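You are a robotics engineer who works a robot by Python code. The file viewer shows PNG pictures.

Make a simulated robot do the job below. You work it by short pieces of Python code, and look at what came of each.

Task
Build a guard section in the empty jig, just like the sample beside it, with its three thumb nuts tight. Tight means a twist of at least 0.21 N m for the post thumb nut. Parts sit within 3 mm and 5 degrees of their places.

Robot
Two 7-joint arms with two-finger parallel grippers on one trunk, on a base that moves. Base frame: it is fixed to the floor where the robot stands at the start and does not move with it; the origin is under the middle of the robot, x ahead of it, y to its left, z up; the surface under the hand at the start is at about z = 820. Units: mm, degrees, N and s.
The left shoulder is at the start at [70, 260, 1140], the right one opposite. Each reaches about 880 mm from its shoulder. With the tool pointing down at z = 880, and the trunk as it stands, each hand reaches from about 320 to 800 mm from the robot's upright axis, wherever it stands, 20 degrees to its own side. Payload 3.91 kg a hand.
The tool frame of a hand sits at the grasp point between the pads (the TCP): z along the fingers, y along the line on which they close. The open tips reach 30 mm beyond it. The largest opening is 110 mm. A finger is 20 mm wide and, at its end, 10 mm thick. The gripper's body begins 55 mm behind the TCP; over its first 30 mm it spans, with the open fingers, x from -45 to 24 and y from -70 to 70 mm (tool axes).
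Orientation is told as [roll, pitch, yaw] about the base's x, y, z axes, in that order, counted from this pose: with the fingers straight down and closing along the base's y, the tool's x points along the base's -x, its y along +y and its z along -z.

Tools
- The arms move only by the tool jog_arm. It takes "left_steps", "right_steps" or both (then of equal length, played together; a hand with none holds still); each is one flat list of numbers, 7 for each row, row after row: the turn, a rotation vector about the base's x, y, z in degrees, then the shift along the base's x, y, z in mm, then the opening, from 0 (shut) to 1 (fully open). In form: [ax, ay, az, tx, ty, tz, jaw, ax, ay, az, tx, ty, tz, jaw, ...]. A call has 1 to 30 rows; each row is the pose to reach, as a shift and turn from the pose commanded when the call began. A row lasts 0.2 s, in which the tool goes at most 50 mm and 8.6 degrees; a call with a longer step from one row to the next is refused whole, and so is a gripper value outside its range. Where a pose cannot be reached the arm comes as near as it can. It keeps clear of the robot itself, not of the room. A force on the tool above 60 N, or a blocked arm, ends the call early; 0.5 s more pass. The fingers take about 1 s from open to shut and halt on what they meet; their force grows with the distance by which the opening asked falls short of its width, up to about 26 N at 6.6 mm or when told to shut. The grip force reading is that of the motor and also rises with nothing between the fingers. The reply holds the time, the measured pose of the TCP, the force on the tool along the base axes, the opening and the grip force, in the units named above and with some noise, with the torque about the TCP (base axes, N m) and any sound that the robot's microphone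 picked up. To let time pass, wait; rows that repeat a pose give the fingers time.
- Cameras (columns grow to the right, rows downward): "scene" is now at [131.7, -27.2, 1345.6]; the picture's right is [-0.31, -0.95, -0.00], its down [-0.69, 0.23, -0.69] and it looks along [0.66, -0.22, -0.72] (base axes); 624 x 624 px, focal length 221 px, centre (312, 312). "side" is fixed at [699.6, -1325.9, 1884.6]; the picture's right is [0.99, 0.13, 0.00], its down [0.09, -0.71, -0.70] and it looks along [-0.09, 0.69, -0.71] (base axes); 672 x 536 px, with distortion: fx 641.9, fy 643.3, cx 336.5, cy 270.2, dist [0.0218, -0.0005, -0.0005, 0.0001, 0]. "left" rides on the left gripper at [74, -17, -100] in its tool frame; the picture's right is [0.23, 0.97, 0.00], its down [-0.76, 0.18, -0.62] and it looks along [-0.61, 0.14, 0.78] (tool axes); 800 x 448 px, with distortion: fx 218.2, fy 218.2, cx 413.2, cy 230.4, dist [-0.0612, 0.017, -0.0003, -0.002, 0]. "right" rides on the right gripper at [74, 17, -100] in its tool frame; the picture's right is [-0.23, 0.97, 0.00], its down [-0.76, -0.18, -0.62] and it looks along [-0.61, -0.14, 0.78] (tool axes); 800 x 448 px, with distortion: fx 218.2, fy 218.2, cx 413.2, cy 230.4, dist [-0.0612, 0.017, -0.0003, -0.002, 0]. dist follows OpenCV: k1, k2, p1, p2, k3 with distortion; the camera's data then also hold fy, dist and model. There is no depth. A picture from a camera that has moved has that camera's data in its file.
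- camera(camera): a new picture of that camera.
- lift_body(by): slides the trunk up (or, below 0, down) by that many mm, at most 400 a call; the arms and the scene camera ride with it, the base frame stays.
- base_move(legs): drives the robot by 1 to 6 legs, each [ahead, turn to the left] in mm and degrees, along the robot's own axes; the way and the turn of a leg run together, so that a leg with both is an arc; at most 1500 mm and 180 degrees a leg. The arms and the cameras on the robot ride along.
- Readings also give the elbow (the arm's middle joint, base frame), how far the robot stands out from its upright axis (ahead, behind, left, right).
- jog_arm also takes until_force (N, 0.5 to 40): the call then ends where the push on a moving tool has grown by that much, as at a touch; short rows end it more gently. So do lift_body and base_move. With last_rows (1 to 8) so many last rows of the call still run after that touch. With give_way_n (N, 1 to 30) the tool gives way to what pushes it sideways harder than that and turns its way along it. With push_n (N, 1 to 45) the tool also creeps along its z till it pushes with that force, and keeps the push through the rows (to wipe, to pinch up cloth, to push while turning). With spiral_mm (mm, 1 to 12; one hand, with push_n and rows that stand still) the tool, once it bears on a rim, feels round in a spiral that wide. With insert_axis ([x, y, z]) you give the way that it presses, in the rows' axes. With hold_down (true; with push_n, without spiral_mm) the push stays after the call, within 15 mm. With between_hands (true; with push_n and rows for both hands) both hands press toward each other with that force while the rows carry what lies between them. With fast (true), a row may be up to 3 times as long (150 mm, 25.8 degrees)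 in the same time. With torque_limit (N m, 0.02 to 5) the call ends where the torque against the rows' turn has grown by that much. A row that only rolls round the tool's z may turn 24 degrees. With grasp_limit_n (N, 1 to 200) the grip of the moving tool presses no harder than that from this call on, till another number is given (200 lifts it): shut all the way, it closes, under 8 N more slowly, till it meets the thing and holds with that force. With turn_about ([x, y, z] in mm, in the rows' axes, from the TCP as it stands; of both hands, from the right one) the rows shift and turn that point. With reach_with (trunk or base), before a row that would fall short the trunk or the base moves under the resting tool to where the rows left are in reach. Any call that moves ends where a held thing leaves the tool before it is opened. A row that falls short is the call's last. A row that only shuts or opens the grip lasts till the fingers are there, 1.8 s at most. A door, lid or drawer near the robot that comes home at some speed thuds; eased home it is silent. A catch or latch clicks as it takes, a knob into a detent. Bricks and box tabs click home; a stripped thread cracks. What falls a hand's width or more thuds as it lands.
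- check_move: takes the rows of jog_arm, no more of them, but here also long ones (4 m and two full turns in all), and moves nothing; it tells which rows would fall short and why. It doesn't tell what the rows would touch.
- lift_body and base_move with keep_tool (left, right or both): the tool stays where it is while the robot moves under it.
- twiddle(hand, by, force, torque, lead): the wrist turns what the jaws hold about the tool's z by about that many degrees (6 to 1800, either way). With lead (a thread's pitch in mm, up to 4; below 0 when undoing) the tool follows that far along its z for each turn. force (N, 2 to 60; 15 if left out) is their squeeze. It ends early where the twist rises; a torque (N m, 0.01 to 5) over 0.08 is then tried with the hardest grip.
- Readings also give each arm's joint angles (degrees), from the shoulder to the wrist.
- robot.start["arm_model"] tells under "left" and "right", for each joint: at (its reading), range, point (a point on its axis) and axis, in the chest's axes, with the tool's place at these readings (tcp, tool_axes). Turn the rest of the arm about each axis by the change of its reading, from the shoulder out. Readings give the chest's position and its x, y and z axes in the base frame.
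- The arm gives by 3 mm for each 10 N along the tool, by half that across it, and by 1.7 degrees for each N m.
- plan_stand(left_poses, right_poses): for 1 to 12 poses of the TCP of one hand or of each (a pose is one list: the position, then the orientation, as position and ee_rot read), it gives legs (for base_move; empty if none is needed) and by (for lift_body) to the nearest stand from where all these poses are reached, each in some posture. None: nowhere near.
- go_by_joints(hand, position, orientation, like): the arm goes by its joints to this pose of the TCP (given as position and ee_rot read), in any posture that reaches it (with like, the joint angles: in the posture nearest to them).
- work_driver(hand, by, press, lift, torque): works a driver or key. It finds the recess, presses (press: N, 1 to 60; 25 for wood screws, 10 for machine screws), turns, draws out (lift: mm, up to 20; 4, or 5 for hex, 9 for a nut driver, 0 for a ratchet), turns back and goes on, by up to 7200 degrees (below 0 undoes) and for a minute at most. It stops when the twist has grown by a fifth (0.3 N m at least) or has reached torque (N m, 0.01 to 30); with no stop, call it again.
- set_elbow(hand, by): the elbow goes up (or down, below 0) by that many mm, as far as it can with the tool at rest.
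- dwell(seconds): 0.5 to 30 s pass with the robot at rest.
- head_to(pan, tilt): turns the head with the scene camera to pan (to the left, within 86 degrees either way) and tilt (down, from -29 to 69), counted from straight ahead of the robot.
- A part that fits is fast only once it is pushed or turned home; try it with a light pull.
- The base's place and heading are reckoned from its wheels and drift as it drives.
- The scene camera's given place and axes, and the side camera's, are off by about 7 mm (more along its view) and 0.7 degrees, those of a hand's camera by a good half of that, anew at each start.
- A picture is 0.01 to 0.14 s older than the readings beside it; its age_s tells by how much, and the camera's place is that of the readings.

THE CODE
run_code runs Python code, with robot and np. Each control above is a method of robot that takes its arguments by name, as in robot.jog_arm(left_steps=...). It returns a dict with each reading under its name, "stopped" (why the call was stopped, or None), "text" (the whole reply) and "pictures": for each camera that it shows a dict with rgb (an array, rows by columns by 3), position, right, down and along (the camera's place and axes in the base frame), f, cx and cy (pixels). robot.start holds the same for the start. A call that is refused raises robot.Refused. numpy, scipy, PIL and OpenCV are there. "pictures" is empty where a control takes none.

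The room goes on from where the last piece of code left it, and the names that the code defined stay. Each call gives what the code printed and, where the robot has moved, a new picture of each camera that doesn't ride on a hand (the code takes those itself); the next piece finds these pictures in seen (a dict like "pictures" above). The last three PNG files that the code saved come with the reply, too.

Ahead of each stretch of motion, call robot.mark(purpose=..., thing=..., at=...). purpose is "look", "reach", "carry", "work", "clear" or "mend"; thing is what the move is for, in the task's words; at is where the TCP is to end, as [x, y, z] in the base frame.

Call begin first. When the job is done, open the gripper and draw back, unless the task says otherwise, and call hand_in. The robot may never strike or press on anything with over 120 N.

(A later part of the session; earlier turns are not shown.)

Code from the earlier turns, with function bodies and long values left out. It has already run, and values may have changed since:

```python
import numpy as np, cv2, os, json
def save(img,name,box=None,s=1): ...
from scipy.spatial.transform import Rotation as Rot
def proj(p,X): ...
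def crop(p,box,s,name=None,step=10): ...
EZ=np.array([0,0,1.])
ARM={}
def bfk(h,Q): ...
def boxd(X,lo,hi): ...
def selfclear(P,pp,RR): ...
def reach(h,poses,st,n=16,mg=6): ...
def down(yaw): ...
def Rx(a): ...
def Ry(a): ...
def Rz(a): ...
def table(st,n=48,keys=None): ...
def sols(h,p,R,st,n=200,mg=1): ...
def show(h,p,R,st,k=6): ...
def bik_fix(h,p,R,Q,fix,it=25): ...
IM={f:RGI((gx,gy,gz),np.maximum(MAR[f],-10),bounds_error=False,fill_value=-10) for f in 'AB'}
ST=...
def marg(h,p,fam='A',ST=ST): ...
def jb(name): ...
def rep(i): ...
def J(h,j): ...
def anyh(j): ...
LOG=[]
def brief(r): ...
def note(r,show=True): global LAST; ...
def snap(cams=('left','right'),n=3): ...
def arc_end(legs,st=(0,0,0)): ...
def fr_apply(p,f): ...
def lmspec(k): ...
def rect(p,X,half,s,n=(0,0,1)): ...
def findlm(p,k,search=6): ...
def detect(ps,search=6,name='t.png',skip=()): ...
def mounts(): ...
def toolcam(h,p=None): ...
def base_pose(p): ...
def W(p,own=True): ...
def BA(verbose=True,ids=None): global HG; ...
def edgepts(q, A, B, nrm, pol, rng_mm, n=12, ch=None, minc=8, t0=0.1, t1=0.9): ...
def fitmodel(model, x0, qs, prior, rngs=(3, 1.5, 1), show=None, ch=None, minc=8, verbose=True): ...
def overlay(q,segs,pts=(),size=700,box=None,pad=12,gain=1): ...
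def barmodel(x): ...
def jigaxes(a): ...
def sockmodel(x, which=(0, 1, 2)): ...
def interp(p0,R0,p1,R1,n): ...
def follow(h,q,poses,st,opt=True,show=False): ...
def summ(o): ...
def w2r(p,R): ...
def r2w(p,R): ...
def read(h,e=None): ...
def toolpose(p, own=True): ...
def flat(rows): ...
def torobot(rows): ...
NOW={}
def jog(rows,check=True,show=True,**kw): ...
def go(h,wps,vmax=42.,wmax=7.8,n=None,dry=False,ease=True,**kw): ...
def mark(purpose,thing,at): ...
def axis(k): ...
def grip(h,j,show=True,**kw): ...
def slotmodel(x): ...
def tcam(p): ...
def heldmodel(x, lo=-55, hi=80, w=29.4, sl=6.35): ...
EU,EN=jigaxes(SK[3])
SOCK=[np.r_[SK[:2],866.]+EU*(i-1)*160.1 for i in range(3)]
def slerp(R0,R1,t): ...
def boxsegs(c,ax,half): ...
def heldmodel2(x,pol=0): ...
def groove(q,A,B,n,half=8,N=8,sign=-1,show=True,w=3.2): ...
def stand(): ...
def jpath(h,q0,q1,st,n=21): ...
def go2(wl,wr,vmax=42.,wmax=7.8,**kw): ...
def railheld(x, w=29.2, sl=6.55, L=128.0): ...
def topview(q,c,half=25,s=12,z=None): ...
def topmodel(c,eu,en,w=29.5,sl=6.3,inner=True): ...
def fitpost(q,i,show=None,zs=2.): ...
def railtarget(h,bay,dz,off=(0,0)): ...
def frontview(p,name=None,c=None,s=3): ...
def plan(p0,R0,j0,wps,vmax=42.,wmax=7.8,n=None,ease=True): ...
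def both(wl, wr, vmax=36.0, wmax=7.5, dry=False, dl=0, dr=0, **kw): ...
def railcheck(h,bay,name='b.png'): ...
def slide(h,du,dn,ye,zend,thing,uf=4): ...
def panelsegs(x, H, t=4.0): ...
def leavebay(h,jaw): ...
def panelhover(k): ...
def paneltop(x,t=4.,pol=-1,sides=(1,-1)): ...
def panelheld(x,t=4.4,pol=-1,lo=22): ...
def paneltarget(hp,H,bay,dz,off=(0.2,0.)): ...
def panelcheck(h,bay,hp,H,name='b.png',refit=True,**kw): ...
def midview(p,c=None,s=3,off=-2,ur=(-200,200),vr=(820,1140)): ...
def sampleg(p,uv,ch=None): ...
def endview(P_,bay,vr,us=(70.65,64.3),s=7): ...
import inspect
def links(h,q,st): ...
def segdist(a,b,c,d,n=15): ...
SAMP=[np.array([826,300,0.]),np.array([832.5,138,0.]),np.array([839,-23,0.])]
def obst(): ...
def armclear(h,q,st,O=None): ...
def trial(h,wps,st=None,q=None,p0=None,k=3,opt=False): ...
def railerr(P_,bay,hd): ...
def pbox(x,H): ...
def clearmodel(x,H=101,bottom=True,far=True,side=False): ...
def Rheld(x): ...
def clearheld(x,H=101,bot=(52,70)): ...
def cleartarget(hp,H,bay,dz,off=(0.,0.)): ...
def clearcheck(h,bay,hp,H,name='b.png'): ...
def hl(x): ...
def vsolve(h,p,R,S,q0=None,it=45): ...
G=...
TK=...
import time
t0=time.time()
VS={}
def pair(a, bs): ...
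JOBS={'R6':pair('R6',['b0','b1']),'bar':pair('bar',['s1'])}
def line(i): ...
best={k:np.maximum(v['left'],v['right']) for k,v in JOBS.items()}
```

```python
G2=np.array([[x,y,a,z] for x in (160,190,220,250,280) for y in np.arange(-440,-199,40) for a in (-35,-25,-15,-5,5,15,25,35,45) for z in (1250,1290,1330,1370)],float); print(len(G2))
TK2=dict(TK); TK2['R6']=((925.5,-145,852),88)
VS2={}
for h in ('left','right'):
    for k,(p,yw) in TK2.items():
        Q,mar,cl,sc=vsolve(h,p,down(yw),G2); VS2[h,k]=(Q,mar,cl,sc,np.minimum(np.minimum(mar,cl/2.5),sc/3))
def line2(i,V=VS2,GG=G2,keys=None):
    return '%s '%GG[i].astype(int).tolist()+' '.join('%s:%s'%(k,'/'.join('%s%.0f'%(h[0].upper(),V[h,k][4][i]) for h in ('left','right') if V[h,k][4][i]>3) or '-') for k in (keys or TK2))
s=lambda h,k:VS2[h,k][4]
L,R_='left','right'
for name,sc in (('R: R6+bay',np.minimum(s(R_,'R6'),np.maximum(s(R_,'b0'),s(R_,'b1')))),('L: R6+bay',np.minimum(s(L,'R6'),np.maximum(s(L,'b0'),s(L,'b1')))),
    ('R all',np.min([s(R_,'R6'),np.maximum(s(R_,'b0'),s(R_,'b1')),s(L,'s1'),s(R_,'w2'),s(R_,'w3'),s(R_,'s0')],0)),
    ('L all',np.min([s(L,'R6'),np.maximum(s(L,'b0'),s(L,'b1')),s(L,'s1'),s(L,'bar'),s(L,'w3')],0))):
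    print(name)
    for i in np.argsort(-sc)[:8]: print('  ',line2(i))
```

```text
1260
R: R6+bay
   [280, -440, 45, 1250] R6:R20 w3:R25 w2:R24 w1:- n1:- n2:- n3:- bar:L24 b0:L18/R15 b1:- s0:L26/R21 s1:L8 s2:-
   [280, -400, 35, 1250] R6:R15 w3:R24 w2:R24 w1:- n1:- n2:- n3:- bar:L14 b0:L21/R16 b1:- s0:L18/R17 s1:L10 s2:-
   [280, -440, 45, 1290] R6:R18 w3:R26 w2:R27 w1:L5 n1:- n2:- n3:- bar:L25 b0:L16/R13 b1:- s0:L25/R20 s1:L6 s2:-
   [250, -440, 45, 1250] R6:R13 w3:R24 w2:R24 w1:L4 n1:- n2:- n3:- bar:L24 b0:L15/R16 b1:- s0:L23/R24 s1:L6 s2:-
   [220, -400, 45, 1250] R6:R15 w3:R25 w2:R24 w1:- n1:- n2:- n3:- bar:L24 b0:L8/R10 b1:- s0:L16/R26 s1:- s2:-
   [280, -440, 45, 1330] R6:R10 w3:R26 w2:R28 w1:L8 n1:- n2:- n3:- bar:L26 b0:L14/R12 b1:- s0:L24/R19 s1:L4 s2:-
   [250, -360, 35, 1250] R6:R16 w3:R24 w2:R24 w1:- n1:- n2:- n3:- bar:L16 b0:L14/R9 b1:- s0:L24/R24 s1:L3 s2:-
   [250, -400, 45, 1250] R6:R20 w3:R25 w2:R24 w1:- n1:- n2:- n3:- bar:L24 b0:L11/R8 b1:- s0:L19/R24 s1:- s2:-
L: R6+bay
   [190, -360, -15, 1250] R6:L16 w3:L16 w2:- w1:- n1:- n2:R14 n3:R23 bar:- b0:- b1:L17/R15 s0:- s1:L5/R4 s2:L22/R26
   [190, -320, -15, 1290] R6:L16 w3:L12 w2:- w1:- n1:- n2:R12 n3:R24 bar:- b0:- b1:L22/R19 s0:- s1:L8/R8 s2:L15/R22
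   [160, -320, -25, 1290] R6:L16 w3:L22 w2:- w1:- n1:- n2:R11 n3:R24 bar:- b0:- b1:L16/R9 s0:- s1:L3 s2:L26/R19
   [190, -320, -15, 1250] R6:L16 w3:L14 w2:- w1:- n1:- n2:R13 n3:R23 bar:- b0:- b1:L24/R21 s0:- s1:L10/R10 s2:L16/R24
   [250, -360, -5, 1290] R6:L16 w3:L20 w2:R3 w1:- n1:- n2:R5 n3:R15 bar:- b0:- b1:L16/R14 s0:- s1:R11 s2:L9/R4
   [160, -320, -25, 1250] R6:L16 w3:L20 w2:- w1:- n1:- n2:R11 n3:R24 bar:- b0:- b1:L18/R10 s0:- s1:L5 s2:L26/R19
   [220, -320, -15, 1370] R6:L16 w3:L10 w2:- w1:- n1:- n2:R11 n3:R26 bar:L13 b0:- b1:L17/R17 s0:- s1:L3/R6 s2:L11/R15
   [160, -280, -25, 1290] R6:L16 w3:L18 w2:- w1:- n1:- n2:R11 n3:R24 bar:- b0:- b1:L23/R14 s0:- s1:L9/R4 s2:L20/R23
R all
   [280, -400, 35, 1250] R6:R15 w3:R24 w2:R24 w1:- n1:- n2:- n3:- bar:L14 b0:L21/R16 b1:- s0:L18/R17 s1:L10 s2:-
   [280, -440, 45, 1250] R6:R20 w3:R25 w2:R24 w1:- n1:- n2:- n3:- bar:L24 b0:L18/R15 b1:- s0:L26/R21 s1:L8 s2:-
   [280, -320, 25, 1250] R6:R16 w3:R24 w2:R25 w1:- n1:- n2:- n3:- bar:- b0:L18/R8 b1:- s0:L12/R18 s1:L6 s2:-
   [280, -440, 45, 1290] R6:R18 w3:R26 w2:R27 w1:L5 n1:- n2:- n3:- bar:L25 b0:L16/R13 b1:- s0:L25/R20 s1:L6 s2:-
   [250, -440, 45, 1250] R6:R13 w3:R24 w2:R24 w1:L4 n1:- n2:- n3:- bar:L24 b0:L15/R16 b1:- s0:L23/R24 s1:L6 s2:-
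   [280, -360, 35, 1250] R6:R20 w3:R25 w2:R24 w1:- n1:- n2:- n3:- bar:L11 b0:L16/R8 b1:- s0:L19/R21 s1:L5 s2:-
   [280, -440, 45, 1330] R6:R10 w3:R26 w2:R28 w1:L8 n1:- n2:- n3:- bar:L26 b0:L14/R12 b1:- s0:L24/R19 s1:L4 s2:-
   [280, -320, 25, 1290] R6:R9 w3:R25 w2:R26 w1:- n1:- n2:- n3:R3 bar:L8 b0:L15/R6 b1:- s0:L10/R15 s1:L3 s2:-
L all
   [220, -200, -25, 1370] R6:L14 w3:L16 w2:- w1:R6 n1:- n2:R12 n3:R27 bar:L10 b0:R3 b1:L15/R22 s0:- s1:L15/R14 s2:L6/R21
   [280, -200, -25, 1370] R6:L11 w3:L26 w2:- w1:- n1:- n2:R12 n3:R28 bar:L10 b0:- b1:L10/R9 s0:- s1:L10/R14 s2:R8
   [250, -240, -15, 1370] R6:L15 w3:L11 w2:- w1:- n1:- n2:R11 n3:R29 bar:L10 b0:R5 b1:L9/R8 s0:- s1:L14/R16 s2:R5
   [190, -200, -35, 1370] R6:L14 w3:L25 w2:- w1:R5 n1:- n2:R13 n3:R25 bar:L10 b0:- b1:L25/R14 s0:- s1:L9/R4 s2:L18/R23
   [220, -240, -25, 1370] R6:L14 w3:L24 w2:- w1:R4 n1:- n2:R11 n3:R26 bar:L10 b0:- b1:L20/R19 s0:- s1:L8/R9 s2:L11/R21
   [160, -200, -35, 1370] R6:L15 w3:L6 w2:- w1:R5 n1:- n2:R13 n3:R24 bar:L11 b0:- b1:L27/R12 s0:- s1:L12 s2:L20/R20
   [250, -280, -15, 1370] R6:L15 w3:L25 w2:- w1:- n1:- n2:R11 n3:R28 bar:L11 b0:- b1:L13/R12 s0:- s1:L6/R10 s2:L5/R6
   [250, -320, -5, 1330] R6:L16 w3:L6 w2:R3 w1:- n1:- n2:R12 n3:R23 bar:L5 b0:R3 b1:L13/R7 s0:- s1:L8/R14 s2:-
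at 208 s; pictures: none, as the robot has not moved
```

```python
def detail(S,tasks):
    S=np.array(S,float)
    for h,k,p,R in tasks:
        Q,mar,cl,sc=vsolve(h,p,R,S); rg=ARM[h]['rng']; j=np.minimum(Q-rg[:,0],rg[:,1]-Q)[:,:6].argmin(1)+1
        print('  %-5s %-4s'%(h,k),' | '.join('m%3.0f j%d c%4.0f s%4.0f'%x for x in zip(mar,j,cl,sc)))
for b in ((141,-347,9),(190,-340,-15),(175,-345,-20),(210,-345,-10),(145,-345,-30)):
    print(b); detail([b+(z,) for z in (1250,1290,1330,1370,1410)],[('left',k,TK2[k][0],down(TK2[k][1])) for k in ('R6','b1','bar','s1','w3','s2','s0','w1','n1')]+[('right',k,TK2[k][0],down(TK2[k][1])) for k in ('s1','s2','w1','n1','n2')])
```

```text
| m-10 j3 c  34 s 148 | m-10 j3 c  61 s 147 | m-10 j3 c  96 s 161
  left  s2   m-10 j2 c 156 s  77 | m-10 j2 c 154 s  95 | m-10 j2 c 152 s 112 | m-10 j2 c 149 s 125 | m-10 j2 c 145 s 137
  left  s0   m 24 j4 c 129 s 197 | m 22 j4 c 129 s 199 | m 21 j4 c 129 s 199 | m 21 j4 c 129 s 199 | m 22 j4 c 129 s 199
  left  w1   m 12 j2 c  12 s  96 | m 13 j2 c  10 s 109 | m 15 j2 c  10 s 129 | m 18 j2 c  13 s 148 | m 19 j5 c  19 s 149
  left  n1   m  7 j2 c   3 s 127 | m  8 j2 c   1 s 137 | m  9 j2 c  -1 s 153 | m 11 j2 c  -4 s 146 | m 12 j2 c -10 s 131
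  right s1   m 26 j5 c 129 s 169 | m 26 j5 c 129 s 171 | m 26 j2 c 129 s 174 | m 25 j2 c 129 s 179 | m 24 j2 c 129 s 180
  right s2   m 12 j4 c 129 s 162 | m 10 j4 c 129 s 162 | m  9 j4 c 129 s 162 | m  9 j4 c 129 s 162 | m 10 j4 c 129 s 162
  right w1   m  8 j2 c   3 s  96 | m  9 j2 c   1 s 109 | m 10 j2 c   1 s 125 | m 12 j2 c   2 s 145 | m 14 j2 c   6 s 133
  right n1   m 18 j2 c -10 s 127 | m 19 j2 c -14 s 137 | m 20 j5 c -17 s 155 | m 20 j5 c -19 s 176 | m 21 j5 c -19 s 165
  right n2   m  6 j4 c  36 s 169 | m 12 j4 c  34 s 178 | m 18 j4 c  31 s 193 | m 26 j4 c  29 s 212 | m 33 j4 c  27 s 237
(190, -340, -15)
  left  R6   m 22 j3 c  40 s 239 | m 19 j3 c  41 s 226 | m  5 j3 c  39 s 211 | m-10 j3 c  53 s 197 | m-10 j3 c  62 s 179
  left  b1   m 21 j4 c 134 s 134 | m 19 j4 c 134 s 141 | m 18 j4 c 134 s 148 | m 17 j4 c 134 s 157 | m 18 j4 c 134 s 170
  left  bar  m-10 j4 c  64 s 190 | m  1 j4 c  67 s 176 | m  8 j4 c  65 s 191 | m 16 j4 c  66 s 211 | m 23 j4 c  66 s 235
  left  s1   m  8 j4 c 129 s 113 | m  5 j4 c 129 s 113 | m  4 j4 c 129 s 113 | m  4 j4 c 129 s 113 | m  5 j4 c 129 s 113
  left  w3   m 20 j5 c  38 s 220 | m 17 j3 c  52 s 208 | m  1 j3 c  58 s 194 | m-10 j3 c  63 s 181 | m-10 j3 c 108 s 193
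  left  s2   m 19 j2 c 129 s 145 | m 18 j2 c 129 s 151 | m 17 j2 c 129 s 155 | m 16 j2 c 129 s 160 | m 15 j2 c 129 s 161
  left  s0   m-10 j4 c 158 s 127 | m-10 j4 c 163 s 143 | m-10 j4 c 160 s 155 | m-10 j4 c 151 s 160 | m-10 j4 c 137 s 155
  left  w1   m-10 j4 c -20 s  24 | m  6 j4 c -27 s  42 | m 13 j3 c -33 s  64 | m 15 j5 c -37 s  95 | m 17 j5 c -38 s 131
  left  n1   m 12 j4 c -23 s  75 | m 16 j2 c -27 s  89 | m 17 j5 c -31 s 112 | m 18 j5 c -35 s 133 | m 19 j5 c -37 s 159
  right s1   m  7 j2 c 129 s  97 | m  6 j2 c 129 s 108 | m  4 j2 c 129 s 113 | m  3 j2 c 129 s 113 | m  2 j2 c 129 s 113
  right s2   m 26 j4 c 129 s 156 | m 24 j4 c 129 s 161 | m 23 j4 c 129 s 161 | m 23 j4 c 129 s 161 | m 24 j4 c 129 s 161
  right w1   m-10 j2 c -32 s  63 | m-10 j2 c -26 s  70 | m-10 j2 c -13 s  76 | m-10 j2 c   7 s  92 | m  2 j2 c  18 s  76
  right n1   m  2 j2 c  -5 s  75 | m  3 j2 c  -7 s  89 | m  4 j2 c  -6 s 103 | m  6 j2 c  -9 s 124 | m  9 j2 c -15 s 115
  right n2   m 16 j4 c  33 s 163 | m 22 j4 c  31 s 180 | m 23 j5 c  29 s 195 | m 24 j5 c  28 s 214 | m 26 j5 c  27 s 216
(175, -345, -20)
  left  R6   m 23 j5 c  40 s 255 | m 23 j3 c  41 s 245 | m 14 j3 c  40 s 228 | m-10 j3 c  44 s 210 | m-10 j3 c  67 s 192
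  left  b1   m 17 j4 c 134 s 141 | m 15 j4 c 134 s 148 | m 14 j4 c 134 s 156 | m 14 j4 c 134 s 165 | m 15 j4 c 134 s 177
  left  bar  m-10 j4 c  66 s 207 | m  2 j4 c  65 s 195 | m  9 j4 c  66 s 209 | m 16 j4 c  66 s 228 | m 24 j4 c  67 s 251
  left  s1   m  5 j4 c 129 s 116 | m  2 j4 c 129 s 116 | m  1 j4 c 129 s 116 | m  1 j4 c 129 s 116 | m  2 j4 c 129 s 116
  left  w3   m 22 j3 c  48 s 240 | m 22 j3 c  61 s 229 | m 13 j3 c  67 s 212 | m-10 j3 c  65 s 194 | m-10 j3 c  90 s 197
  left  s2   m 24 j2 c 129 s 160 | m 23 j2 c 129 s 161 | m 22 j2 c 129 s 164 | m 21 j2 c 129 s 168 | m 20 j2 c 129 s 174
  left  s0   m-10 j4 c 166 s 142 | m-10 j4 c 171 s 159 | m-10 j4 c 167 s 173 | m-10 j4 c 157 s 179 | m-10 j4 c 141 s 175
  left  w1   m-10 j4 c -25 s  34 | m  4 j4 c -28 s  45 | m 11 j4 c -36 s  70 | m 15 j5 c -41 s 101 | m 19 j5 c -41 s 136
  left  n1   m  9 j4 c -23 s  81 | m 15 j4 c -29 s  95 | m 18 j5 c -33 s 117 | m 19 j5 c -36 s 142 | m 21 j5 c -37 s 168
  right s1   m  1 j2 c 129 s  76 | m  0 j2 c 130 s  91 | m-10 j2 c 134 s 108 | m-10 j2 c 136 s 122 | m-10 j2 c 135 s 134
  right s2   m 22 j2 c 129 s 156 | m 21 j2 c 129 s 159 | m 20 j2 c 129 s 162 | m 19 j2 c 129 s 167 | m 18 j2 c 129 s 173
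  right w1   m-10 j2 c  -6 s  80 | m-10 j2 c   6 s  88 | m-10 j2 c  12 s  95 | m-10 j2 c  14 s  88 | m-10 j2 c  15 s  62
  right n1   m-10 j2 c   4 s  86 | m  0 j2 c   4 s  95 | m  2 j2 c  -2 s 109 | m  3 j2 c  -8 s 121 | m  6 j2 c -14 s 103
  right n2   m 23 j5 c  31 s 184 | m 23 j5 c  30 s 205 | m 23 j5 c  28 s 218 | m 24 j5 c  27 s 212 | m 25 j5 c  27 s 202
(210, -345, -10)
  left  R6   m 21 j3 c  40 s 227 | m 17 j3 c  41 s 214 | m  2 j3 c  39 s 199 | m-10 j3 c  57 s 186 | m-10 j3 c  65 s 168
  left  b1   m 22 j4 c 134 s 117 | m 20 j4 c 134 s 124 | m 19 j4 c 134 s 131 | m 19 j4 c 134 s 140 | m 19 j2 c 134 s 151
  left  bar  m-10 j4 c  64 s 180 | m  0 j4 c  68 s 165 | m  8 j4 c  66 s 181 | m 15 j4 c  65 s 202 | m 23 j4 c  66 s 227
  left  s1   m  9 j4 c 129 s 100 | m  6 j4 c 129 s 100 | m  5 j4 c 129 s 100 | m  5 j4 c 129 s 100 | m  6 j4 c 129 s 100
  left  w3   m 20 j5 c  37 s 208 | m 14 j3 c  50 s 195 | m-10 j3 c  56 s 181 | m-10 j3 c  65 s 171 | m-10 j3 c 106 s 182
  left  s2   m 14 j2 c 129 s 126 | m 13 j2 c 129 s 134 | m 12 j2 c 129 s 134 | m 11 j2 c 129 s 134 | m 10 j2 c 129 s 134
  left  s0   m-10 j4 c 156 s 115 | m-10 j4 c 161 s 131 | m-10 j4 c 158 s 143 | m-10 j4 c 149 s 147 | m-10 j4 c 136 s 142
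  left  w1   m  0 j4 c -23 s  11 | m  7 j4 c -28 s  27 | m 12 j5 c -34 s  50 | m 13 j5 c -37 s  84 | m 16 j5 c -38 s 123
  left  n1   m  9 j2 c -24 s  60 | m 11 j2 c -29 s  75 | m 14 j2 c -32 s  94 | m 16 j5 c -36 s 117 | m 18 j5 c -38 s 147
  right s1   m 11 j2 c 129 s  99 | m  9 j2 c 129 s 100 | m  8 j2 c 129 s 100 | m  6 j2 c 129 s 100 | m  5 j2 c 129 s 100
  right s2   m 17 j4 c 129 s 133 | m 15 j4 c 129 s 134 | m 14 j4 c 129 s 134 | m 14 j4 c 129 s 134 | m 15 j4 c 129 s 134
  right w1   m-10 j2 c -42 s  48 | m-10 j2 c -41 s  54 | m-10 j2 c -32 s  61 | m-10 j2 c -17 s  78 | m  2 j2 c   2 s  80
  right n1   m  2 j2 c -16 s  60 | m  3 j2 c -18 s  75 | m  5 j2 c -18 s  89 | m  8 j2 c -18 s 111 | m 10 j2 c -16 s 119
  right n2   m  9 j4 c  37 s 139 | m 15 j4 c  34 s 149 | m 21 j4 c  31 s 165 | m 24 j5 c  29 s 187 | m 26 j5 c  27 s 214
(145, -345, -30)
  left  R6   m 24 j5 c  40 s 282 | m 25 j3 c  41 s 274 | m 22 j3 c  41 s 259 | m  8 j3 c  39 s 240 | m-10 j3 c  44 s 230
  left  b1   m 12 j4 c 134 s 162 | m  9 j4 c 134 s 169 | m  8 j4 c 134 s 176 | m  8 j4 c 134 s 183 | m  9 j4 c 134 s 183
  left  bar  m-10 j4 c  68 s 222 | m  4 j4 c  67 s 225 | m 11 j4 c  67 s 238 | m 18 j4 c  67 s 255 | m 25 j4 c  67 s 276
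  left  s1   m-10 j4 c 130 s 120 | m-10 j4 c 135 s 132 | m-10 j4 c 135 s 139 | m-10 j4 c 132 s 141 | m-10 j4 c 129 s 134
  left  w3   m 24 j3 c  53 s 269 | m 24 j3 c  71 s 262 | m 23 j3 c  82 s 248 | m 10 j3 c  81 s 227 | m-10 j3 c  71 s 209
  left  s2   m 25 j4 c 129 s 186 | m 23 j4 c 129 s 189 | m 22 j4 c 129 s 191 | m 22 j4 c 129 s 195 | m 23 j4 c 129 s 200
  left  s0   m-10 j4 c 166 s 171 | m-10 j4 c 181 s 188 | m-10 j4 c 177 s 203 | m-10 j4 c 164 s 212 | m-10 j4 c 146 s 210
  left  w1   m-10 j4 c -39 s  49 | m  0 j4 c -37 s  48 | m  8 j4 c -40 s  78 | m 16 j4 c -47 s 109 | m 22 j5 c -45 s 143
  left  n1   m  4 j4 c -27 s  87 | m 10 j4 c -33 s 100 | m 17 j4 c -37 s 121 | m 21 j5 c -39 s 148 | m 24 j5 c -39 s 177
  right s1   m-10 j2 c 186 s  62 | m-10 j2 c 183 s  83 | m-10 j2 c 178 s 104 | m-10 j2 c 169 s 121 | m-10 j2 c 157 s 135
  right s2   m 10 j2 c 129 s 115 | m  9 j2 c 129 s 127 | m  9 j2 c 129 s 138 | m  8 j2 c 129 s 147 | m  7 j2 c 129 s 155
  right w1   m-10 j2 c   5 s 113 | m-10 j2 c   8 s 119 | m-10 j2 c  12 s  98 | m-10 j2 c  17 s  73 | m-10 j2 c  29 s  28
  right n1   m-10 j2 c  -8 s 128 | m-10 j2 c -10 s 134 | m-10 j2 c -11 s 119 | m-10 j2 c -12 s  99 | m  0 j2 c -13 s  67
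  right n2   m 23 j5 c  28 s 203 | m 23 j5 c  27 s 200 | m 23 j5 c  27 s 195 | m 23 j5 c  27 s 186 | m 23 j5 c  29 s 173
at 208 s; pictures: none, as the robot has not moved
```

```python
Pc0=snap(('side','scene'),3)
def drawarm(p,h,q,st,radii=(60,50,58,50,48),box=None,s=3):
    c=W(p); P,A=links(h,q,st); im=crop(c,box,s,step=0).copy()
    for (a,b),r in zip(((P[2],P[3]),(P[3],P[4]),(P[4],P[5]),(P[5]-A[5]*35,P[5]+A[5]*35),(P[5],P[6])),radii):
        for X in (a,b):
            v=X-c['position']; v/=np.linalg.norm(v); e1=np.cross(v,EZ); e1/=np.linalg.norm(e1); e2=np.cross(v,e1); t=np.linspace(0,2*np.pi,40)
            u=(proj(c,X+r*(np.cos(t)[:,None]*e1+np.sin(t)[:,None]*e2))-box[:2])*s; cv2.polylines(im,[u.astype(np.int32)],True,(0,255,0),1)
    u=(proj(c,P)-box[:2])*s; cv2.polylines(im,[u.astype(np.int32)],False,(255,0,0),2)
    return im
q=LOG[-1]['right_joint angles']
save(drawarm(Pc0['side'],'right',q,stand(),box=(30,10,420,260),s=3),'a.png')
save(drawarm(Pc0['scene'],'right',q,stand(),box=(240,180,420,380),s=6),'b.png')
```

```text
at 208 s; pictures: a.png, b.png
```

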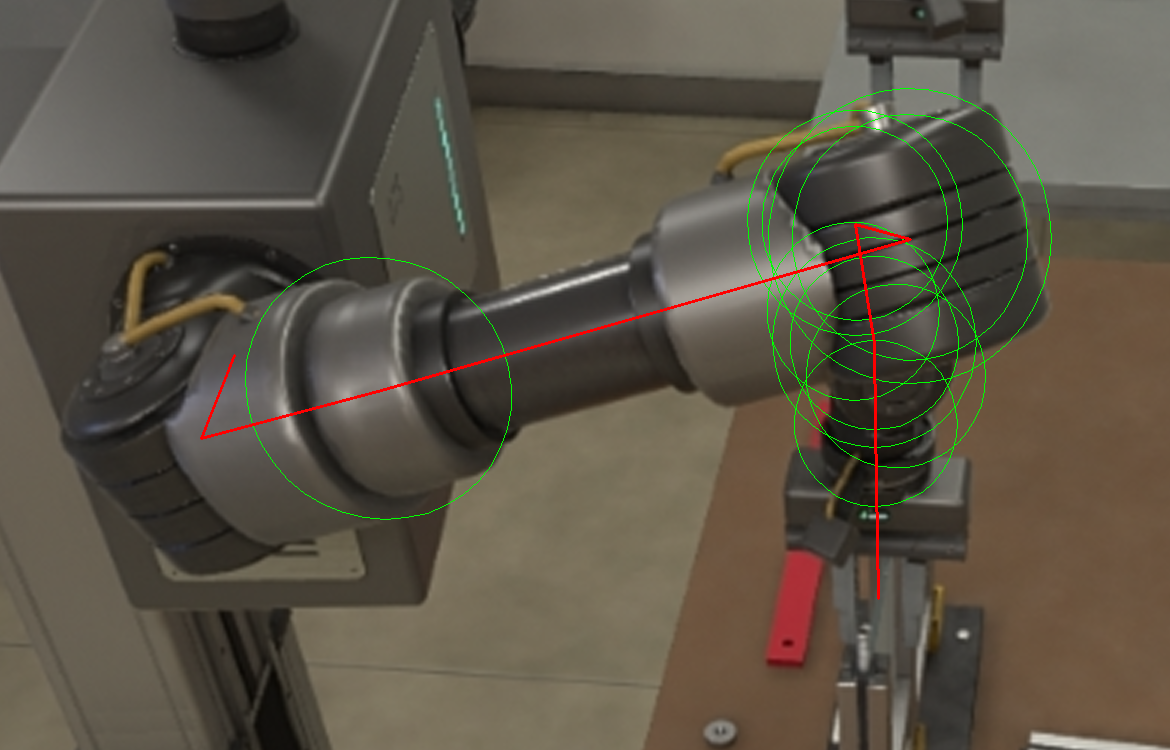

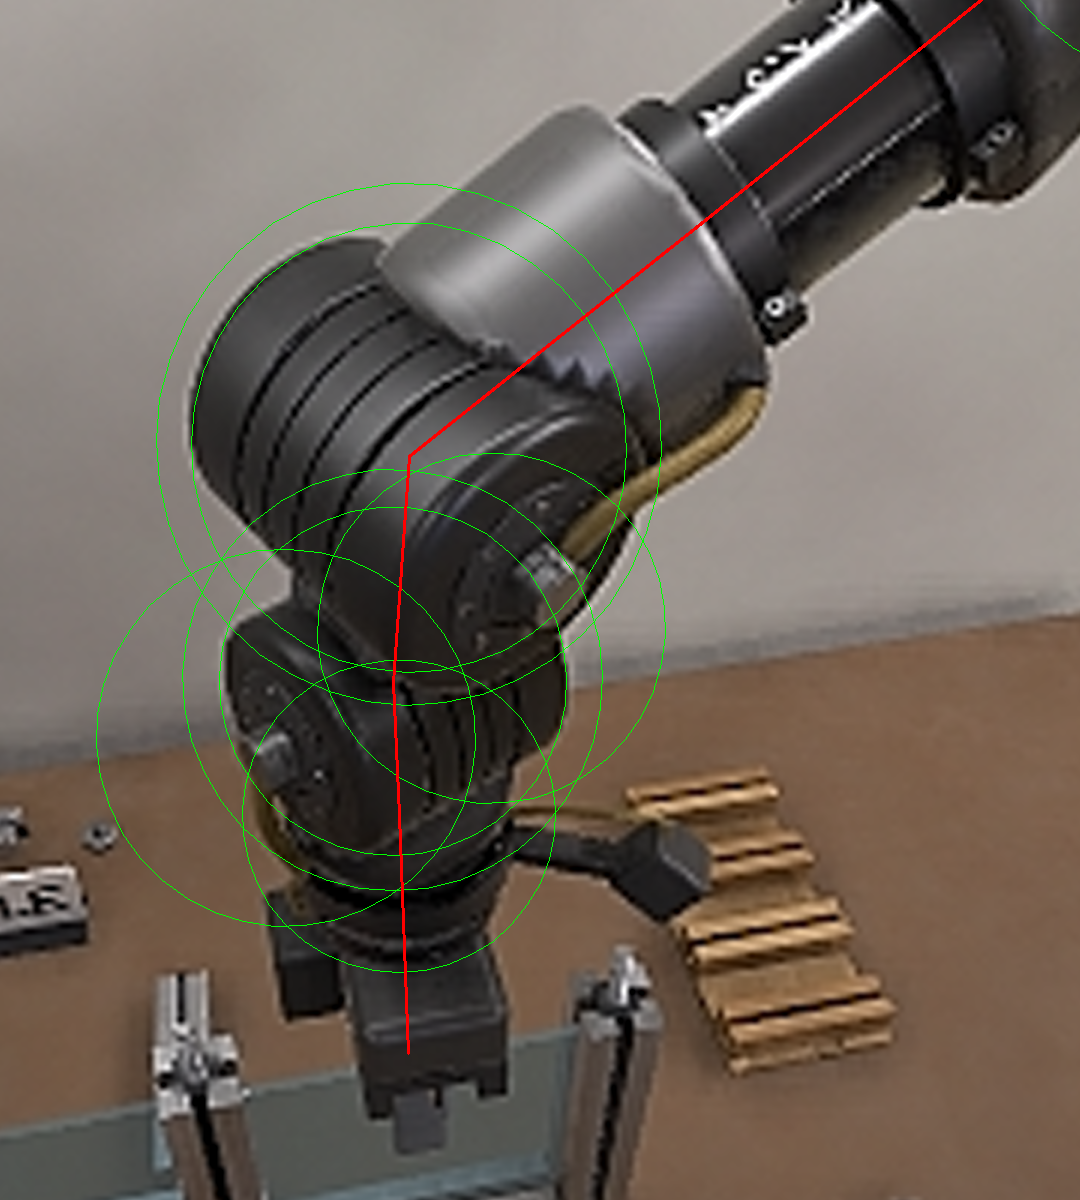

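```python
src=inspect.getsource(vsolve).replace("((Pw[:,2],Pw[:,3],60,8),(Pw[:,3],Pw[:,4],50,8),(Pw[:,4],Pw[:,5],58,3),(Pw[:,5]-Aw[:,5]*35,Pw[:,5]+Aw[:,5]*35,50,3),(Pw[:,5],Pw[:,6],48,2))","((Pw[:,2],Pw[:,3],50,8),(Pw[:,3],Pw[:,3],64,1),(Pw[:,3],Pw[:,4],42,8),(Pw[:,4],Pw[:,5],52,3),(Pw[:,5],Pw[:,6],40,2))")
exec(src)
def armclear(h,q,st,O=None):
    P,A=links(h,q,st); best=(1e9,None)
    segs=[('upper',P[2],P[3],50),('elbow',P[3],P[3]+1e-3,64),('fore',P[3],P[4],42),('wr',P[4],P[5],52),('fl',P[5],P[6]+(P[7]-P[6])*.3,40)]
    for n,a,b,r in segs:
        for k,c,d,ro in (O or obst()):
            x=segdist(a,b,c,d)-r-ro
            if x<best[0]: best=(round(x),n+'/'+k)
    return best
def T(h,ks): return [(h,k,TK2[k][0],down(TK2[k][1])) for k in ks]
for b in ((141,-347,9),(190,-340,25),(215,-355,25),(215,-355,35)):
    print(b); detail([b+(z,) for z in (1210,1250,1290,1330)],T('left',('bar','s1','s0'))+T('right',('R6','w2','w3','b0','s0','s1')))
```

```text
(141, -347, 9)
  left  bar  m  7 j4 c  88 s 194 | m 12 j4 c  89 s 196 | m 18 j4 c  92 s 204 | m 25 j4 c  96 s 217
  left  s1   m 20 j2 c 137 s 136 | m 19 j2 c 137 s 147 | m 18 j2 c 137 s 152 | m 17 j2 c 137 s 156
  left  s0   m 24 j5 c 137 s 190 | m 24 j4 c 137 s 197 | m 22 j4 c 137 s 199 | m 21 j4 c 137 s 199
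  right R6   m-10 j3 c  21 s 168 | m-10 j3 c  35 s 167 | m-10 j3 c  56 s 165 | m-10 j3 c  79 s 163
  right w2   m-10 j3 c  -8 s 188 | m-10 j3 c  -2 s 184 | m-10 j3 c   5 s 178 | m-10 j3 c  33 s 184
  right w3   m-10 j3 c -31 s 159 | m-10 j3 c -22 s 155 | m-10 j3 c   1 s 152 | m-10 j3 c  25 s 148
  right b0   m 17 j2 c 142 s 124 | m 16 j2 c 142 s 135 | m 16 j2 c 142 s 146 | m 15 j2 c 142 s 151
  right s0   m  4 j2 c 137 s  82 | m  4 j2 c 137 s  98 | m  4 j2 c 137 s 112 | m  3 j2 c 137 s 124
  right s1   m 26 j5 c 137 s 159 | m 26 j5 c 137 s 169 | m 26 j5 c 137 s 171 | m 26 j2 c 137 s 174
(190, -340, 25)
  left  bar  m 12 j4 c  90 s 181 | m 17 j4 c  91 s 183 | m 22 j4 c  93 s 191 | m 24 j5 c  96 s 206
  left  s1   m  6 j2 c 137 s  78 | m  5 j2 c 137 s  91 | m  4 j2 c 137 s 103 | m  3 j2 c 137 s 115
  left  s0   m 27 j5 c 137 s 152 | m 26 j2 c 137 s 164 | m 25 j2 c 137 s 167 | m 24 j2 c 137 s 170
  right R6   m-10 j3 c  27 s 190 | m-10 j3 c  33 s 188 | m-10 j3 c  37 s 185 | m-10 j3 c  48 s 182
  right w2   m 23 j5 c  80 s 270 | m 25 j3 c  99 s 268 | m 26 j3 c 116 s 264 | m 26 j3 c 131 s 257
  right w3   m  0 j3 c  14 s 192 | m-10 j3 c  31 s 186 | m-10 j3 c  47 s 180 | m-10 j3 c  41 s 168
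  right b0   m 23 j4 c 142 s 130 | m 20 j4 c 142 s 137 | m 18 j4 c 142 s 144 | m 17 j4 c 142 s 152
  right s0   m 21 j2 c 137 s 138 | m 20 j2 c 137 s 147 | m 19 j2 c 137 s 153 | m 18 j2 c 137 s 156
  right s1   m  9 j4 c 137 s 105 | m  6 j4 c 137 s 115 | m  4 j4 c 137 s 115 | m  3 j4 c 137 s 115
(215, -355, 25)
  left  bar  m  8 j4 c  89 s 170 | m 13 j4 c  90 s 172 | m 19 j4 c  93 s 180 | m 24 j5 c  97 s 195
  left  s1   m 10 j2 c 137 s  85 | m  9 j2 c 137 s  91 | m  7 j2 c 137 s  97 | m  5 j2 c 137 s  98
  left  s0   m 26 j4 c 137 s 144 | m 23 j4 c 137 s 151 | m 22 j4 c 137 s 158 | m 21 j4 c 137 s 160
  right R6   m-10 j3 c   8 s 178 | m-10 j3 c  34 s 186 | m-10 j3 c  30 s 182 | m-10 j3 c  42 s 178
  right w2   m 23 j5 c  87 s 270 | m 25 j3 c 108 s 268 | m 26 j3 c 127 s 264 | m 26 j3 c 144 s 258
  right w3   m 14 j3 c  25 s 194 | m  6 j3 c  43 s 186 | m-10 j3 c  56 s 177 | m-10 j3 c  70 s 170
  right b0   m 23 j4 c 142 s 115 | m 20 j4 c 142 s 122 | m 18 j4 c 142 s 129 | m 17 j4 c 142 s 136
  right s0   m 18 j2 c 137 s 125 | m 17 j2 c 137 s 134 | m 16 j2 c 137 s 143 | m 15 j2 c 137 s 149
  right s1   m  9 j4 c 137 s  89 | m  6 j4 c 137 s  98 | m  3 j4 c 137 s  98 | m  2 j4 c 137 s  98
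(215, -355, 35)
  left  bar  m 17 j4 c  94 s 195 | m 22 j4 c  95 s 197 | m 24 j3 c  97 s 205 | m 25 j3 c  98 s 218
  left  s1   m  2 j2 c 137 s  54 | m  1 j2 c 137 s  66 | m-10 j2 c 142 s  83 | m-10 j2 c 148 s  97
  left  s0   m 21 j2 c 137 s 141 | m 20 j2 c 137 s 149 | m 19 j2 c 137 s 154 | m 18 j2 c 137 s 157
  right R6   m  3 j3 c  24 s 198 | m-10 j3 c  38 s 192 | m-10 j3 c  40 s 185 | m-10 j3 c  34 s 178
  right w2   m 21 j5 c  72 s 298 | m 25 j5 c  99 s 297 | m 27 j3 c 125 s 293 | m 28 j3 c 148 s 288
  right w3   m 22 j5 c  46 s 240 | m 23 j3 c  72 s 237 | m 24 j3 c  94 s 229 | m 23 j3 c 110 s 216
  right b0   m 14 j4 c 133 s 107 | m 11 j4 c 142 s 114 | m  9 j4 c 142 s 121 | m  7 j4 c 142 s 129
  right s0   m 28 j2 c 137 s 141 | m 26 j4 c 137 s 152 | m 24 j4 c 137 s 159 | m 23 j4 c 137 s 166
  right s1   m  0 j4 c 137 s  76 | m-10 j4 c 146 s  97 | m-10 j4 c 150 s 111 | m-10 j4 c 149 s 121
at 208 s; pictures: none, as the robot has not moved
```

```python
G3=np.array([[x,y,a,z] for x in (0,30,60,90,120,150) for y in np.arange(-480,-199,40) for a in (-25,-15,-5,5,15,25,35) for z in (1270,1320,1370,1420)],float)
VS3={}
K3=['w1','n1','n2','n3','s0','s1','s2','bar']
for h in ('left','right'):
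    for k in K3:
        p,yw=TK2[k]; Q,mar,cl,sc=vsolve(h,p,down(yw),G3); VS3[h,k]=(Q,mar,cl,sc,np.minimum(np.minimum(mar,cl/2),sc/3))
s=lambda h,k:VS3[h,k][4]
mx=lambda k:np.maximum(s(L,k),s(R_,k))
sc=np.min([mx(k) for k in K3[:7]],0)
for i in np.argsort(-sc)[:14]: print('  ',line2(i,VS3,G3,K3))
```

```text
[0, -480, 15, 1270] w1:L23/R7 n1:L15/R16 n2:R23 n3:R23 s0:L17 s1:L17/R11 s2:R22 bar:L26
   [0, -240, -15, 1270] w1:L23/R10 n1:L15/R15 n2:R23 n3:R21 s0:L20 s1:L23/R5 s2:R20 bar:L20
   [0, -200, -15, 1270] w1:L22/R15 n1:L15/R15 n2:R23 n3:R21 s0:L22 s1:L20/R10 s2:R18 bar:L21
   [0, -440, 15, 1270] w1:L23/R12 n1:L15/R14 n2:R23 n3:R23 s0:L19 s1:L12/R18 s2:R21 bar:L26
   [0, -280, -5, 1270] w1:L22/R14 n1:L15/R14 n2:R23 n3:R23 s0:L22 s1:L18/R14 s2:R21 bar:L24
   [0, -360, 5, 1270] w1:L23/R13 n1:L15/R13 n2:R23 n3:R23 s0:L21 s1:L16/R16 s2:R21 bar:L25
   [0, -400, 5, 1270] w1:L23/R8 n1:L14/R15 n2:R23 n3:R23 s0:L19 s1:L21/R10 s2:R22 bar:L25
   [0, -320, -5, 1270] w1:L23/R9 n1:L14/R15 n2:R23 n3:R23 s0:L20 s1:L23/R8 s2:R22 bar:L24
   [30, -200, -15, 1270] w1:L20/R15 n1:L14/R13 n2:R23 n3:R22 s0:L23 s1:L21/R14 s2:R20 bar:L15
   [30, -480, 15, 1270] w1:L23/R6 n1:L13/R14 n2:R23 n3:R23 s0:L19 s1:L20/R13 s2:R23 bar:L26
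   [0, -480, 25, 1270] w1:L20/R17 n1:L9/R14 n2:R24 n3:R25 s0:L15 s1:R21 s2:R20 bar:L25
   [30, -280, -5, 1270] w1:L22/R13 n1:L14/R12 n2:R23 n3:R23 s0:L22 s1:L20/R17 s2:R22 bar:L22
   [30, -440, 15, 1270] w1:L23/R11 n1:L14/R13 n2:R22 n3:R23 s0:L21 s1:L16/R19 s2:R22 bar:L26
   [30, -240, -15, 1270] w1:L18/R10 n1:L13/R13 n2:R23 n3:R22 s0:L21 s1:L24/R9 s2:R22 bar:L15
at 208 s; pictures: none, as the robot has not moved
```

```python
G4=np.array([[x,y,a,z] for x in range(150,251,20) for y in range(-360,-219,20) for a in (-32,-27,-22,-17,-12,-7) for z in (1290,1310,1330,1350,1370)],float)
VS4={}; K4=['R6','b1','bar','s1','w3','s2']
for k in K4:
    p,yw=TK2[k]; Q,mar,cl,sc=vsolve('left',p,down(yw),G4); VS4['left',k]=(Q,mar,cl,sc,np.minimum(np.minimum(mar,cl/2),sc/3)); VS4['right',k]=(0,0,0,0,np.zeros(len(G4)))
sc=np.min([VS4['left',k][4] for k in K4[:5]],0)
for y in range(-360,-219,20):
    m=np.where(G4[:,1]==y)[0]
    for i in m[np.argsort(-sc[m])[:3]]: print('  ',line2(i,VS4,G4,K4))
```

```text
[170, -360, -17, 1290] R6:L9 b1:L16 bar:L4 s1:L4 w3:L10 s2:L23
   [230, -360, -7, 1310] R6:L18 b1:L17 bar:L4 s1:L3 w3:L16 s2:L11
   [230, -360, -7, 1330] R6:L11 b1:L16 bar:L8 s1:- w3:L7 s2:L10
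   [210, -340, -12, 1330] R6:L13 b1:L18 bar:L7 s1:L4 w3:L7 s2:L13
   [210, -340, -12, 1310] R6:L20 b1:L18 bar:L3 s1:L5 w3:L16 s2:L14
   [150, -340, -22, 1290] R6:L9 b1:L17 bar:L3 s1:L5 w3:L9 s2:L26
   [250, -320, -7, 1350] R6:L19 b1:L13 bar:L9 s1:L6 w3:L8 s2:L3
   [190, -320, -17, 1330] R6:L13 b1:L19 bar:L7 s1:L5 w3:L7 s2:L16
   [250, -320, -7, 1330] R6:L23 b1:L14 bar:L4 s1:L6 w3:L18 s2:L4
   [230, -300, -12, 1350] R6:L20 b1:L16 bar:L8 s1:L8 w3:L8 s2:L6
   [210, -300, -17, 1350] R6:L22 b1:L20 bar:L9 s1:L6 w3:L14 s2:L12
   [170, -300, -22, 1330] R6:L13 b1:L20 bar:L7 s1:L7 w3:L6 s2:L19
   [250, -280, -12, 1370] R6:L24 b1:L11 bar:L11 s1:L9 w3:L12 s2:-
   [190, -280, -22, 1350] R6:L22 b1:L22 bar:L8 s1:L7 w3:L12 s2:L15
   [250, -280, -12, 1350] R6:L23 b1:L12 bar:L7 s1:L9 w3:L22 s2:-
   [230, -260, -17, 1370] R6:L24 b1:L14 bar:L11 s1:L10 w3:L10 s2:L5
   [250, -260, -17, 1370] R6:L22 b1:L13 bar:L10 s1:L8 w3:L24 s2:L4
   [210, -260, -22, 1370] R6:L25 b1:L20 bar:L11 s1:L8 w3:L16 s2:L11
   [250, -240, -17, 1370] R6:L21 b1:L11 bar:L10 s1:L12 w3:L23 s2:-
   [230, -240, -22, 1370] R6:L22 b1:L16 bar:L10 s1:L9 w3:L23 s2:L7
   [190, -240, -27, 1370] R6:L25 b1:L24 bar:L11 s1:L9 w3:L14 s2:L15
   [210, -220, -27, 1370] R6:L22 b1:L20 bar:L10 s1:L10 w3:L23 s2:L11
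   [170, -220, -32, 1370] R6:L24 b1:L26 bar:L11 s1:L10 w3:L10 s2:L19
   [230, -220, -22, 1370] R6:L21 b1:L14 bar:L10 s1:L13 w3:L19 s2:L5
at 208 s; pictures: none, as the robot has not moved
```

```python
G5=np.array([[x,y,a,z] for x in (230,245,260,275,290) for y in range(-460,-339,20) for a in (28,32,36,40,44) for z in (1240,1265,1290,1315)],float)
VS5={}; K5=[('right','R6'),('right','b0'),('right','w3'),('right','w2'),('right','s0'),('left','bar'),('left','s1'),('right','s1')]
for h,k in K5:
    p,yw=TK2[k]; Q,mar,cl,sc=vsolve(h,p,down(yw),G5); VS5[h,k]=(Q,mar,cl,sc,np.minimum(np.minimum(mar,cl/2.5),sc/3))
sc=np.min([VS5[k][4] for k in K5[:7]],0)
for x in (230,245,260,275,290):
    m=np.where(G5[:,0]==x)[0]
    for i in m[np.argsort(-sc[m])[:4]]: print('  ',G5[i].astype(int).tolist(),' '.join('%s%s:m%.0f c%.0f s%.0f'%(h[0],k,VS5[h,k][1][i],VS5[h,k][2][i],VS5[h,k][3][i]) for h,k in K5))
# the column and the table's edge
st=stand(); Rb=Rz(st[2]); o=np.array([st[0],st[1],0])
sg=boxsegs(o+Rb@[-2.5,0,0]+EZ*(st[3]-45),Rb.T,(127.5,160,135))+boxsegs(o+Rb@[-60,0,0]+EZ*750,Rb.T,(60,60,350))+[((360,-900,818),(360,400,818))]
t=np.linspace(0,2*np.pi,37); sg+=[(o+284*np.array([np.cos(a),np.sin(a),0])+EZ*200,o+284*np.array([np.cos(b),np.sin(b),0])+EZ*200) for a,b in zip(t[:-1],t[1:])]
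save(overlay(W(Pc0['side']),sg,size=1200,box=(0,0,480,536)),'a.png')
```

```text
[230, -400, 40, 1240] rR6:m4 c42 s199 rb0:m15 c142 s118 rw3:m24 c70 s244 rw2:m24 c103 s301 rs0:m25 c137 s157 lbar:m24 c98 s225 ls1:m4 c137 s70 rs1:m-10 c138 s91
   [230, -420, 44, 1240] rR6:m10 c42 s207 rb0:m15 c142 s126 rw3:m24 c74 s251 rw2:m23 c105 s307 rs0:m27 c137 s165 lbar:m24 c98 s234 ls1:m3 c137 s72 rs1:m-10 c138 s98
   [230, -340, 32, 1240] rR6:m4 c39 s191 rb0:m10 c142 s97 rw3:m23 c67 s235 rw2:m24 c90 s294 rs0:m25 c137 s132 lbar:m14 c90 s167 ls1:m2 c137 s57 rs1:m-10 c148 s82
   [230, -360, 36, 1240] rR6:m12 c40 s199 rb0:m10 c142 s102 rw3:m24 c69 s243 rw2:m24 c93 s300 rs0:m26 c137 s142 lbar:m19 c94 s189 ls1:m2 c137 s58 rs1:m-10 c149 s86
   [245, -440, 44, 1240] rR6:m6 c44 s201 rb0:m18 c142 s128 rw3:m24 c80 s246 rw2:m23 c115 s303 rs0:m23 c137 s156 lbar:m24 c98 s242 ls1:m6 c137 s76 rs1:m2 c137 s91
   [245, -380, 36, 1240] rR6:m10 c42 s194 rb0:m13 c142 s101 rw3:m24 c72 s238 rw2:m24 c101 s296 rs0:m23 c137 s141 lbar:m18 c96 s190 ls1:m5 c137 s57 rs1:m-10 c142 s77
   [245, -400, 40, 1240] rR6:m16 c44 s204 rb0:m14 c142 s108 rw3:m24 c75 s246 rw2:m23 c104 s302 rs0:m24 c137 s150 lbar:m23 c98 s214 ls1:m5 c137 s60 rs1:m-10 c141 s83
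   [245, -420, 44, 1240] rR6:m20 c47 s214 rb0:m14 c142 s116 rw3:m24 c77 s253 rw2:m23 c106 s307 rs0:m26 c137 s158 lbar:m24 c98 s236 ls1:m4 c137 s63 rs1:m-10 c141 s88
   [260, -420, 40, 1240] rR6:m13 c45 s197 rb0:m17 c142 s109 rw3:m24 c80 s241 rw2:m23 c114 s298 rs0:m21 c137 s144 lbar:m22 c98 s218 ls1:m8 c137 s62 rs1:m1 c137 s73
   [260, -440, 44, 1240] rR6:m17 c47 s207 rb0:m18 c142 s118 rw3:m24 c83 s248 rw2:m23 c117 s303 rs0:m22 c137 s151 lbar:m24 c98 s239 ls1:m8 c137 s67 rs1:m2 c137 s79
   [260, -400, 36, 1240] rR6:m7 c43 s189 rb0:m17 c142 s101 rw3:m24 c77 s233 rw2:m24 c111 s292 rs0:m19 c137 s138 lbar:m17 c97 s194 ls1:m9 c137 s58 rs1:m1 c137 s68
   [260, -360, 32, 1240] rR6:m15 c44 s191 rb0:m12 c142 s83 rw3:m24 c73 s233 rw2:m24 c99 s291 rs0:m21 c137 s118 lbar:m10 c91 s156 ls1:m7 c137 s44 rs1:m-10 c145 s63
   [275, -460, 44, 1240] rR6:m13 c47 s199 rb0:m21 c142 s121 rw3:m24 c92 s242 rw2:m23 c130 s298 rs0:m19 c137 s138 lbar:m24 c98 s242 ls1:m11 c137 s72 rs1:m5 c137 s76
   [275, -400, 36, 1240] rR6:m18 c47 s194 rb0:m16 c142 s90 rw3:m24 c80 s235 rw2:m24 c112 s293 rs0:m18 c137 s128 lbar:m14 c97 s184 ls1:m10 c137 s48 rs1:m0 c137 s56
   [275, -420, 40, 1240] rR6:m20 c50 s204 rb0:m17 c142 s99 rw3:m24 c84 s242 rw2:m23 c116 s298 rs0:m19 c137 s139 lbar:m19 c98 s208 ls1:m10 c137 s53 rs1:m1 c137 s61
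   [275, -380, 32, 1240] rR6:m13 c44 s185 rb0:m15 c142 s82 rw3:m24 c77 s228 rw2:m24 c108 s287 rs0:m17 c137 s115 lbar:m9 c93 s160 ls1:m10 c137 s44 rs1:m0 c137 s51
   [290, -420, 36, 1240] rR6:m15 c47 s187 rb0:m20 c142 s90 rw3:m24 c88 s229 rw2:m24 c124 s288 rs0:m15 c137 s120 lbar:m14 c98 s189 ls1:m13 c137 s49 rs1:m3 c137 s52
   [290, -440, 40, 1240] rR6:m18 c49 s196 rb0:m20 c142 s100 rw3:m24 c93 s236 rw2:m23 c129 s293 rs0:m16 c137 s126 lbar:m19 c98 s210 ls1:m13 c137 s56 rs1:m4 c137 s59
   [290, -460, 44, 1240] rR6:m20 c52 s205 rb0:m21 c142 s111 rw3:m24 c98 s243 rw2:m23 c134 s298 rs0:m17 c137 s133 lbar:m24 c98 s232 ls1:m13 c137 s63 rs1:m4 c137 s66
   [290, -440, 40, 1265] rR6:m13 c48 s189 rb0:m19 c142 s105 rw3:m25 c109 s234 rw2:m25 c143 s291 rs0:m15 c137 s132 lbar:m22 c98 s218 ls1:m12 c137 s59 rs1:m2 c137 s63
at 208 s; pictures: a.png
```

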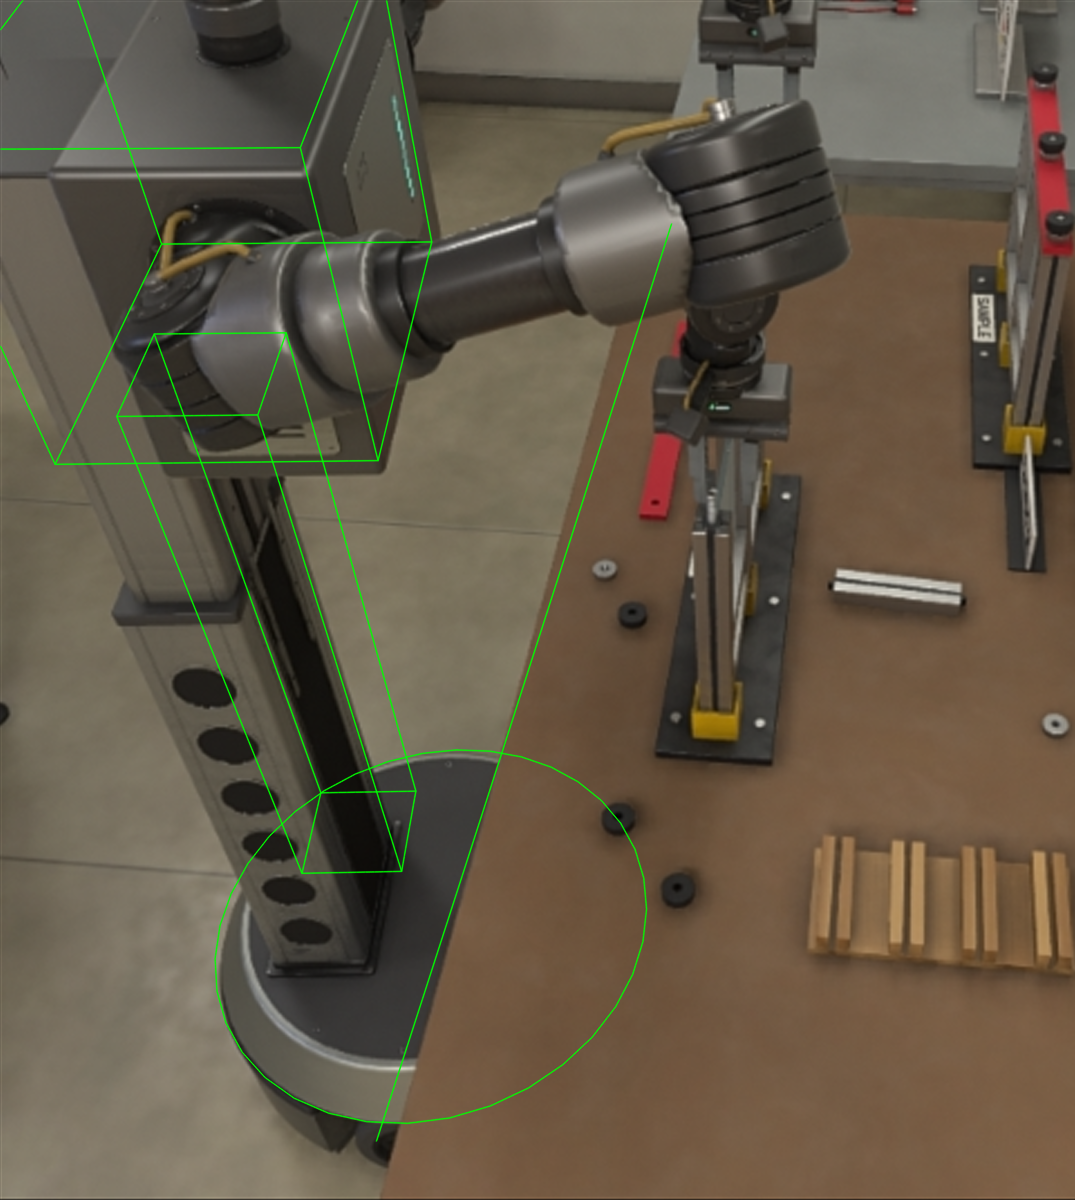

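```python
pr,Rr=NOW['right']; R3=down(178); p3=np.array([713,-280.7,890.])
wr=[(np.r_[pr[:2],1112],Rr,.27,20),(np.r_[pr[:2],1158]+EN*22,down(100),.35),(np.array([670,-330,1150.]),down(140),.46),(np.array([708,-286,1050.]),down(170),.46),(p3+EZ*60,R3,.46),(p3,R3,.46,16)]
trial('right',wr+[(p3-EZ*38,R3,.46,10)],k=3); go('right',wr,dry=True);
```

```text
[ 554 -393 1082] [ 115   13 -115  126  -60    9  117] m 18 j4 err 0.0 self 202 (49, 'fl/post1')
   [ 567 -392 1150] [ 123   15 -112  124  -62   20  109] m 20 j4 err 0.0 self 196 (105, 'fl/post1')
   [ 628 -366 1156] [ 123   11 -116  108  -62   25   74] m 22 j5 err 0.0 self 194 (117, 'fl/post1')
   [ 675 -325 1147] [ 121    3 -122   93  -59   30   44] m 25 j3 err 0.0 self 178 (129, 'fl/post1')
   [ 705 -290 1070] [ 113   -5 -130   80  -51   29   20] m 17 j3 err 0.0 self 172 (109, 'fl/post1')
   [ 713 -281  967] [ 102  -10 -138   72  -44   25    8] m 9 j3 err 0.0 self 179 (102, 'wr/post1')
   [ 713 -281  916] [  95  -11 -141   67  -42   23    7] m 6 j3 err 0.0 self 179 (83, 'wr/post1')
   [ 713 -281  878] [  90  -13 -143   62  -41   23    5] m 4 j3 err 0.0 self 177 (69, 'wr/post1')
   [ 713 -281  852] [  87  -14 -145   57  -40   23    4] m 2 j3 err 0.0 self 173 (58, 'fore/post1')
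   [ 713 -281  852] [  87  -14 -145   57  -40   23    4] m 2 j3 err 0.0 self 173 (58, 'fore/post1')
22 rows every row is in reach
at 208 s; pictures: scene, side
```

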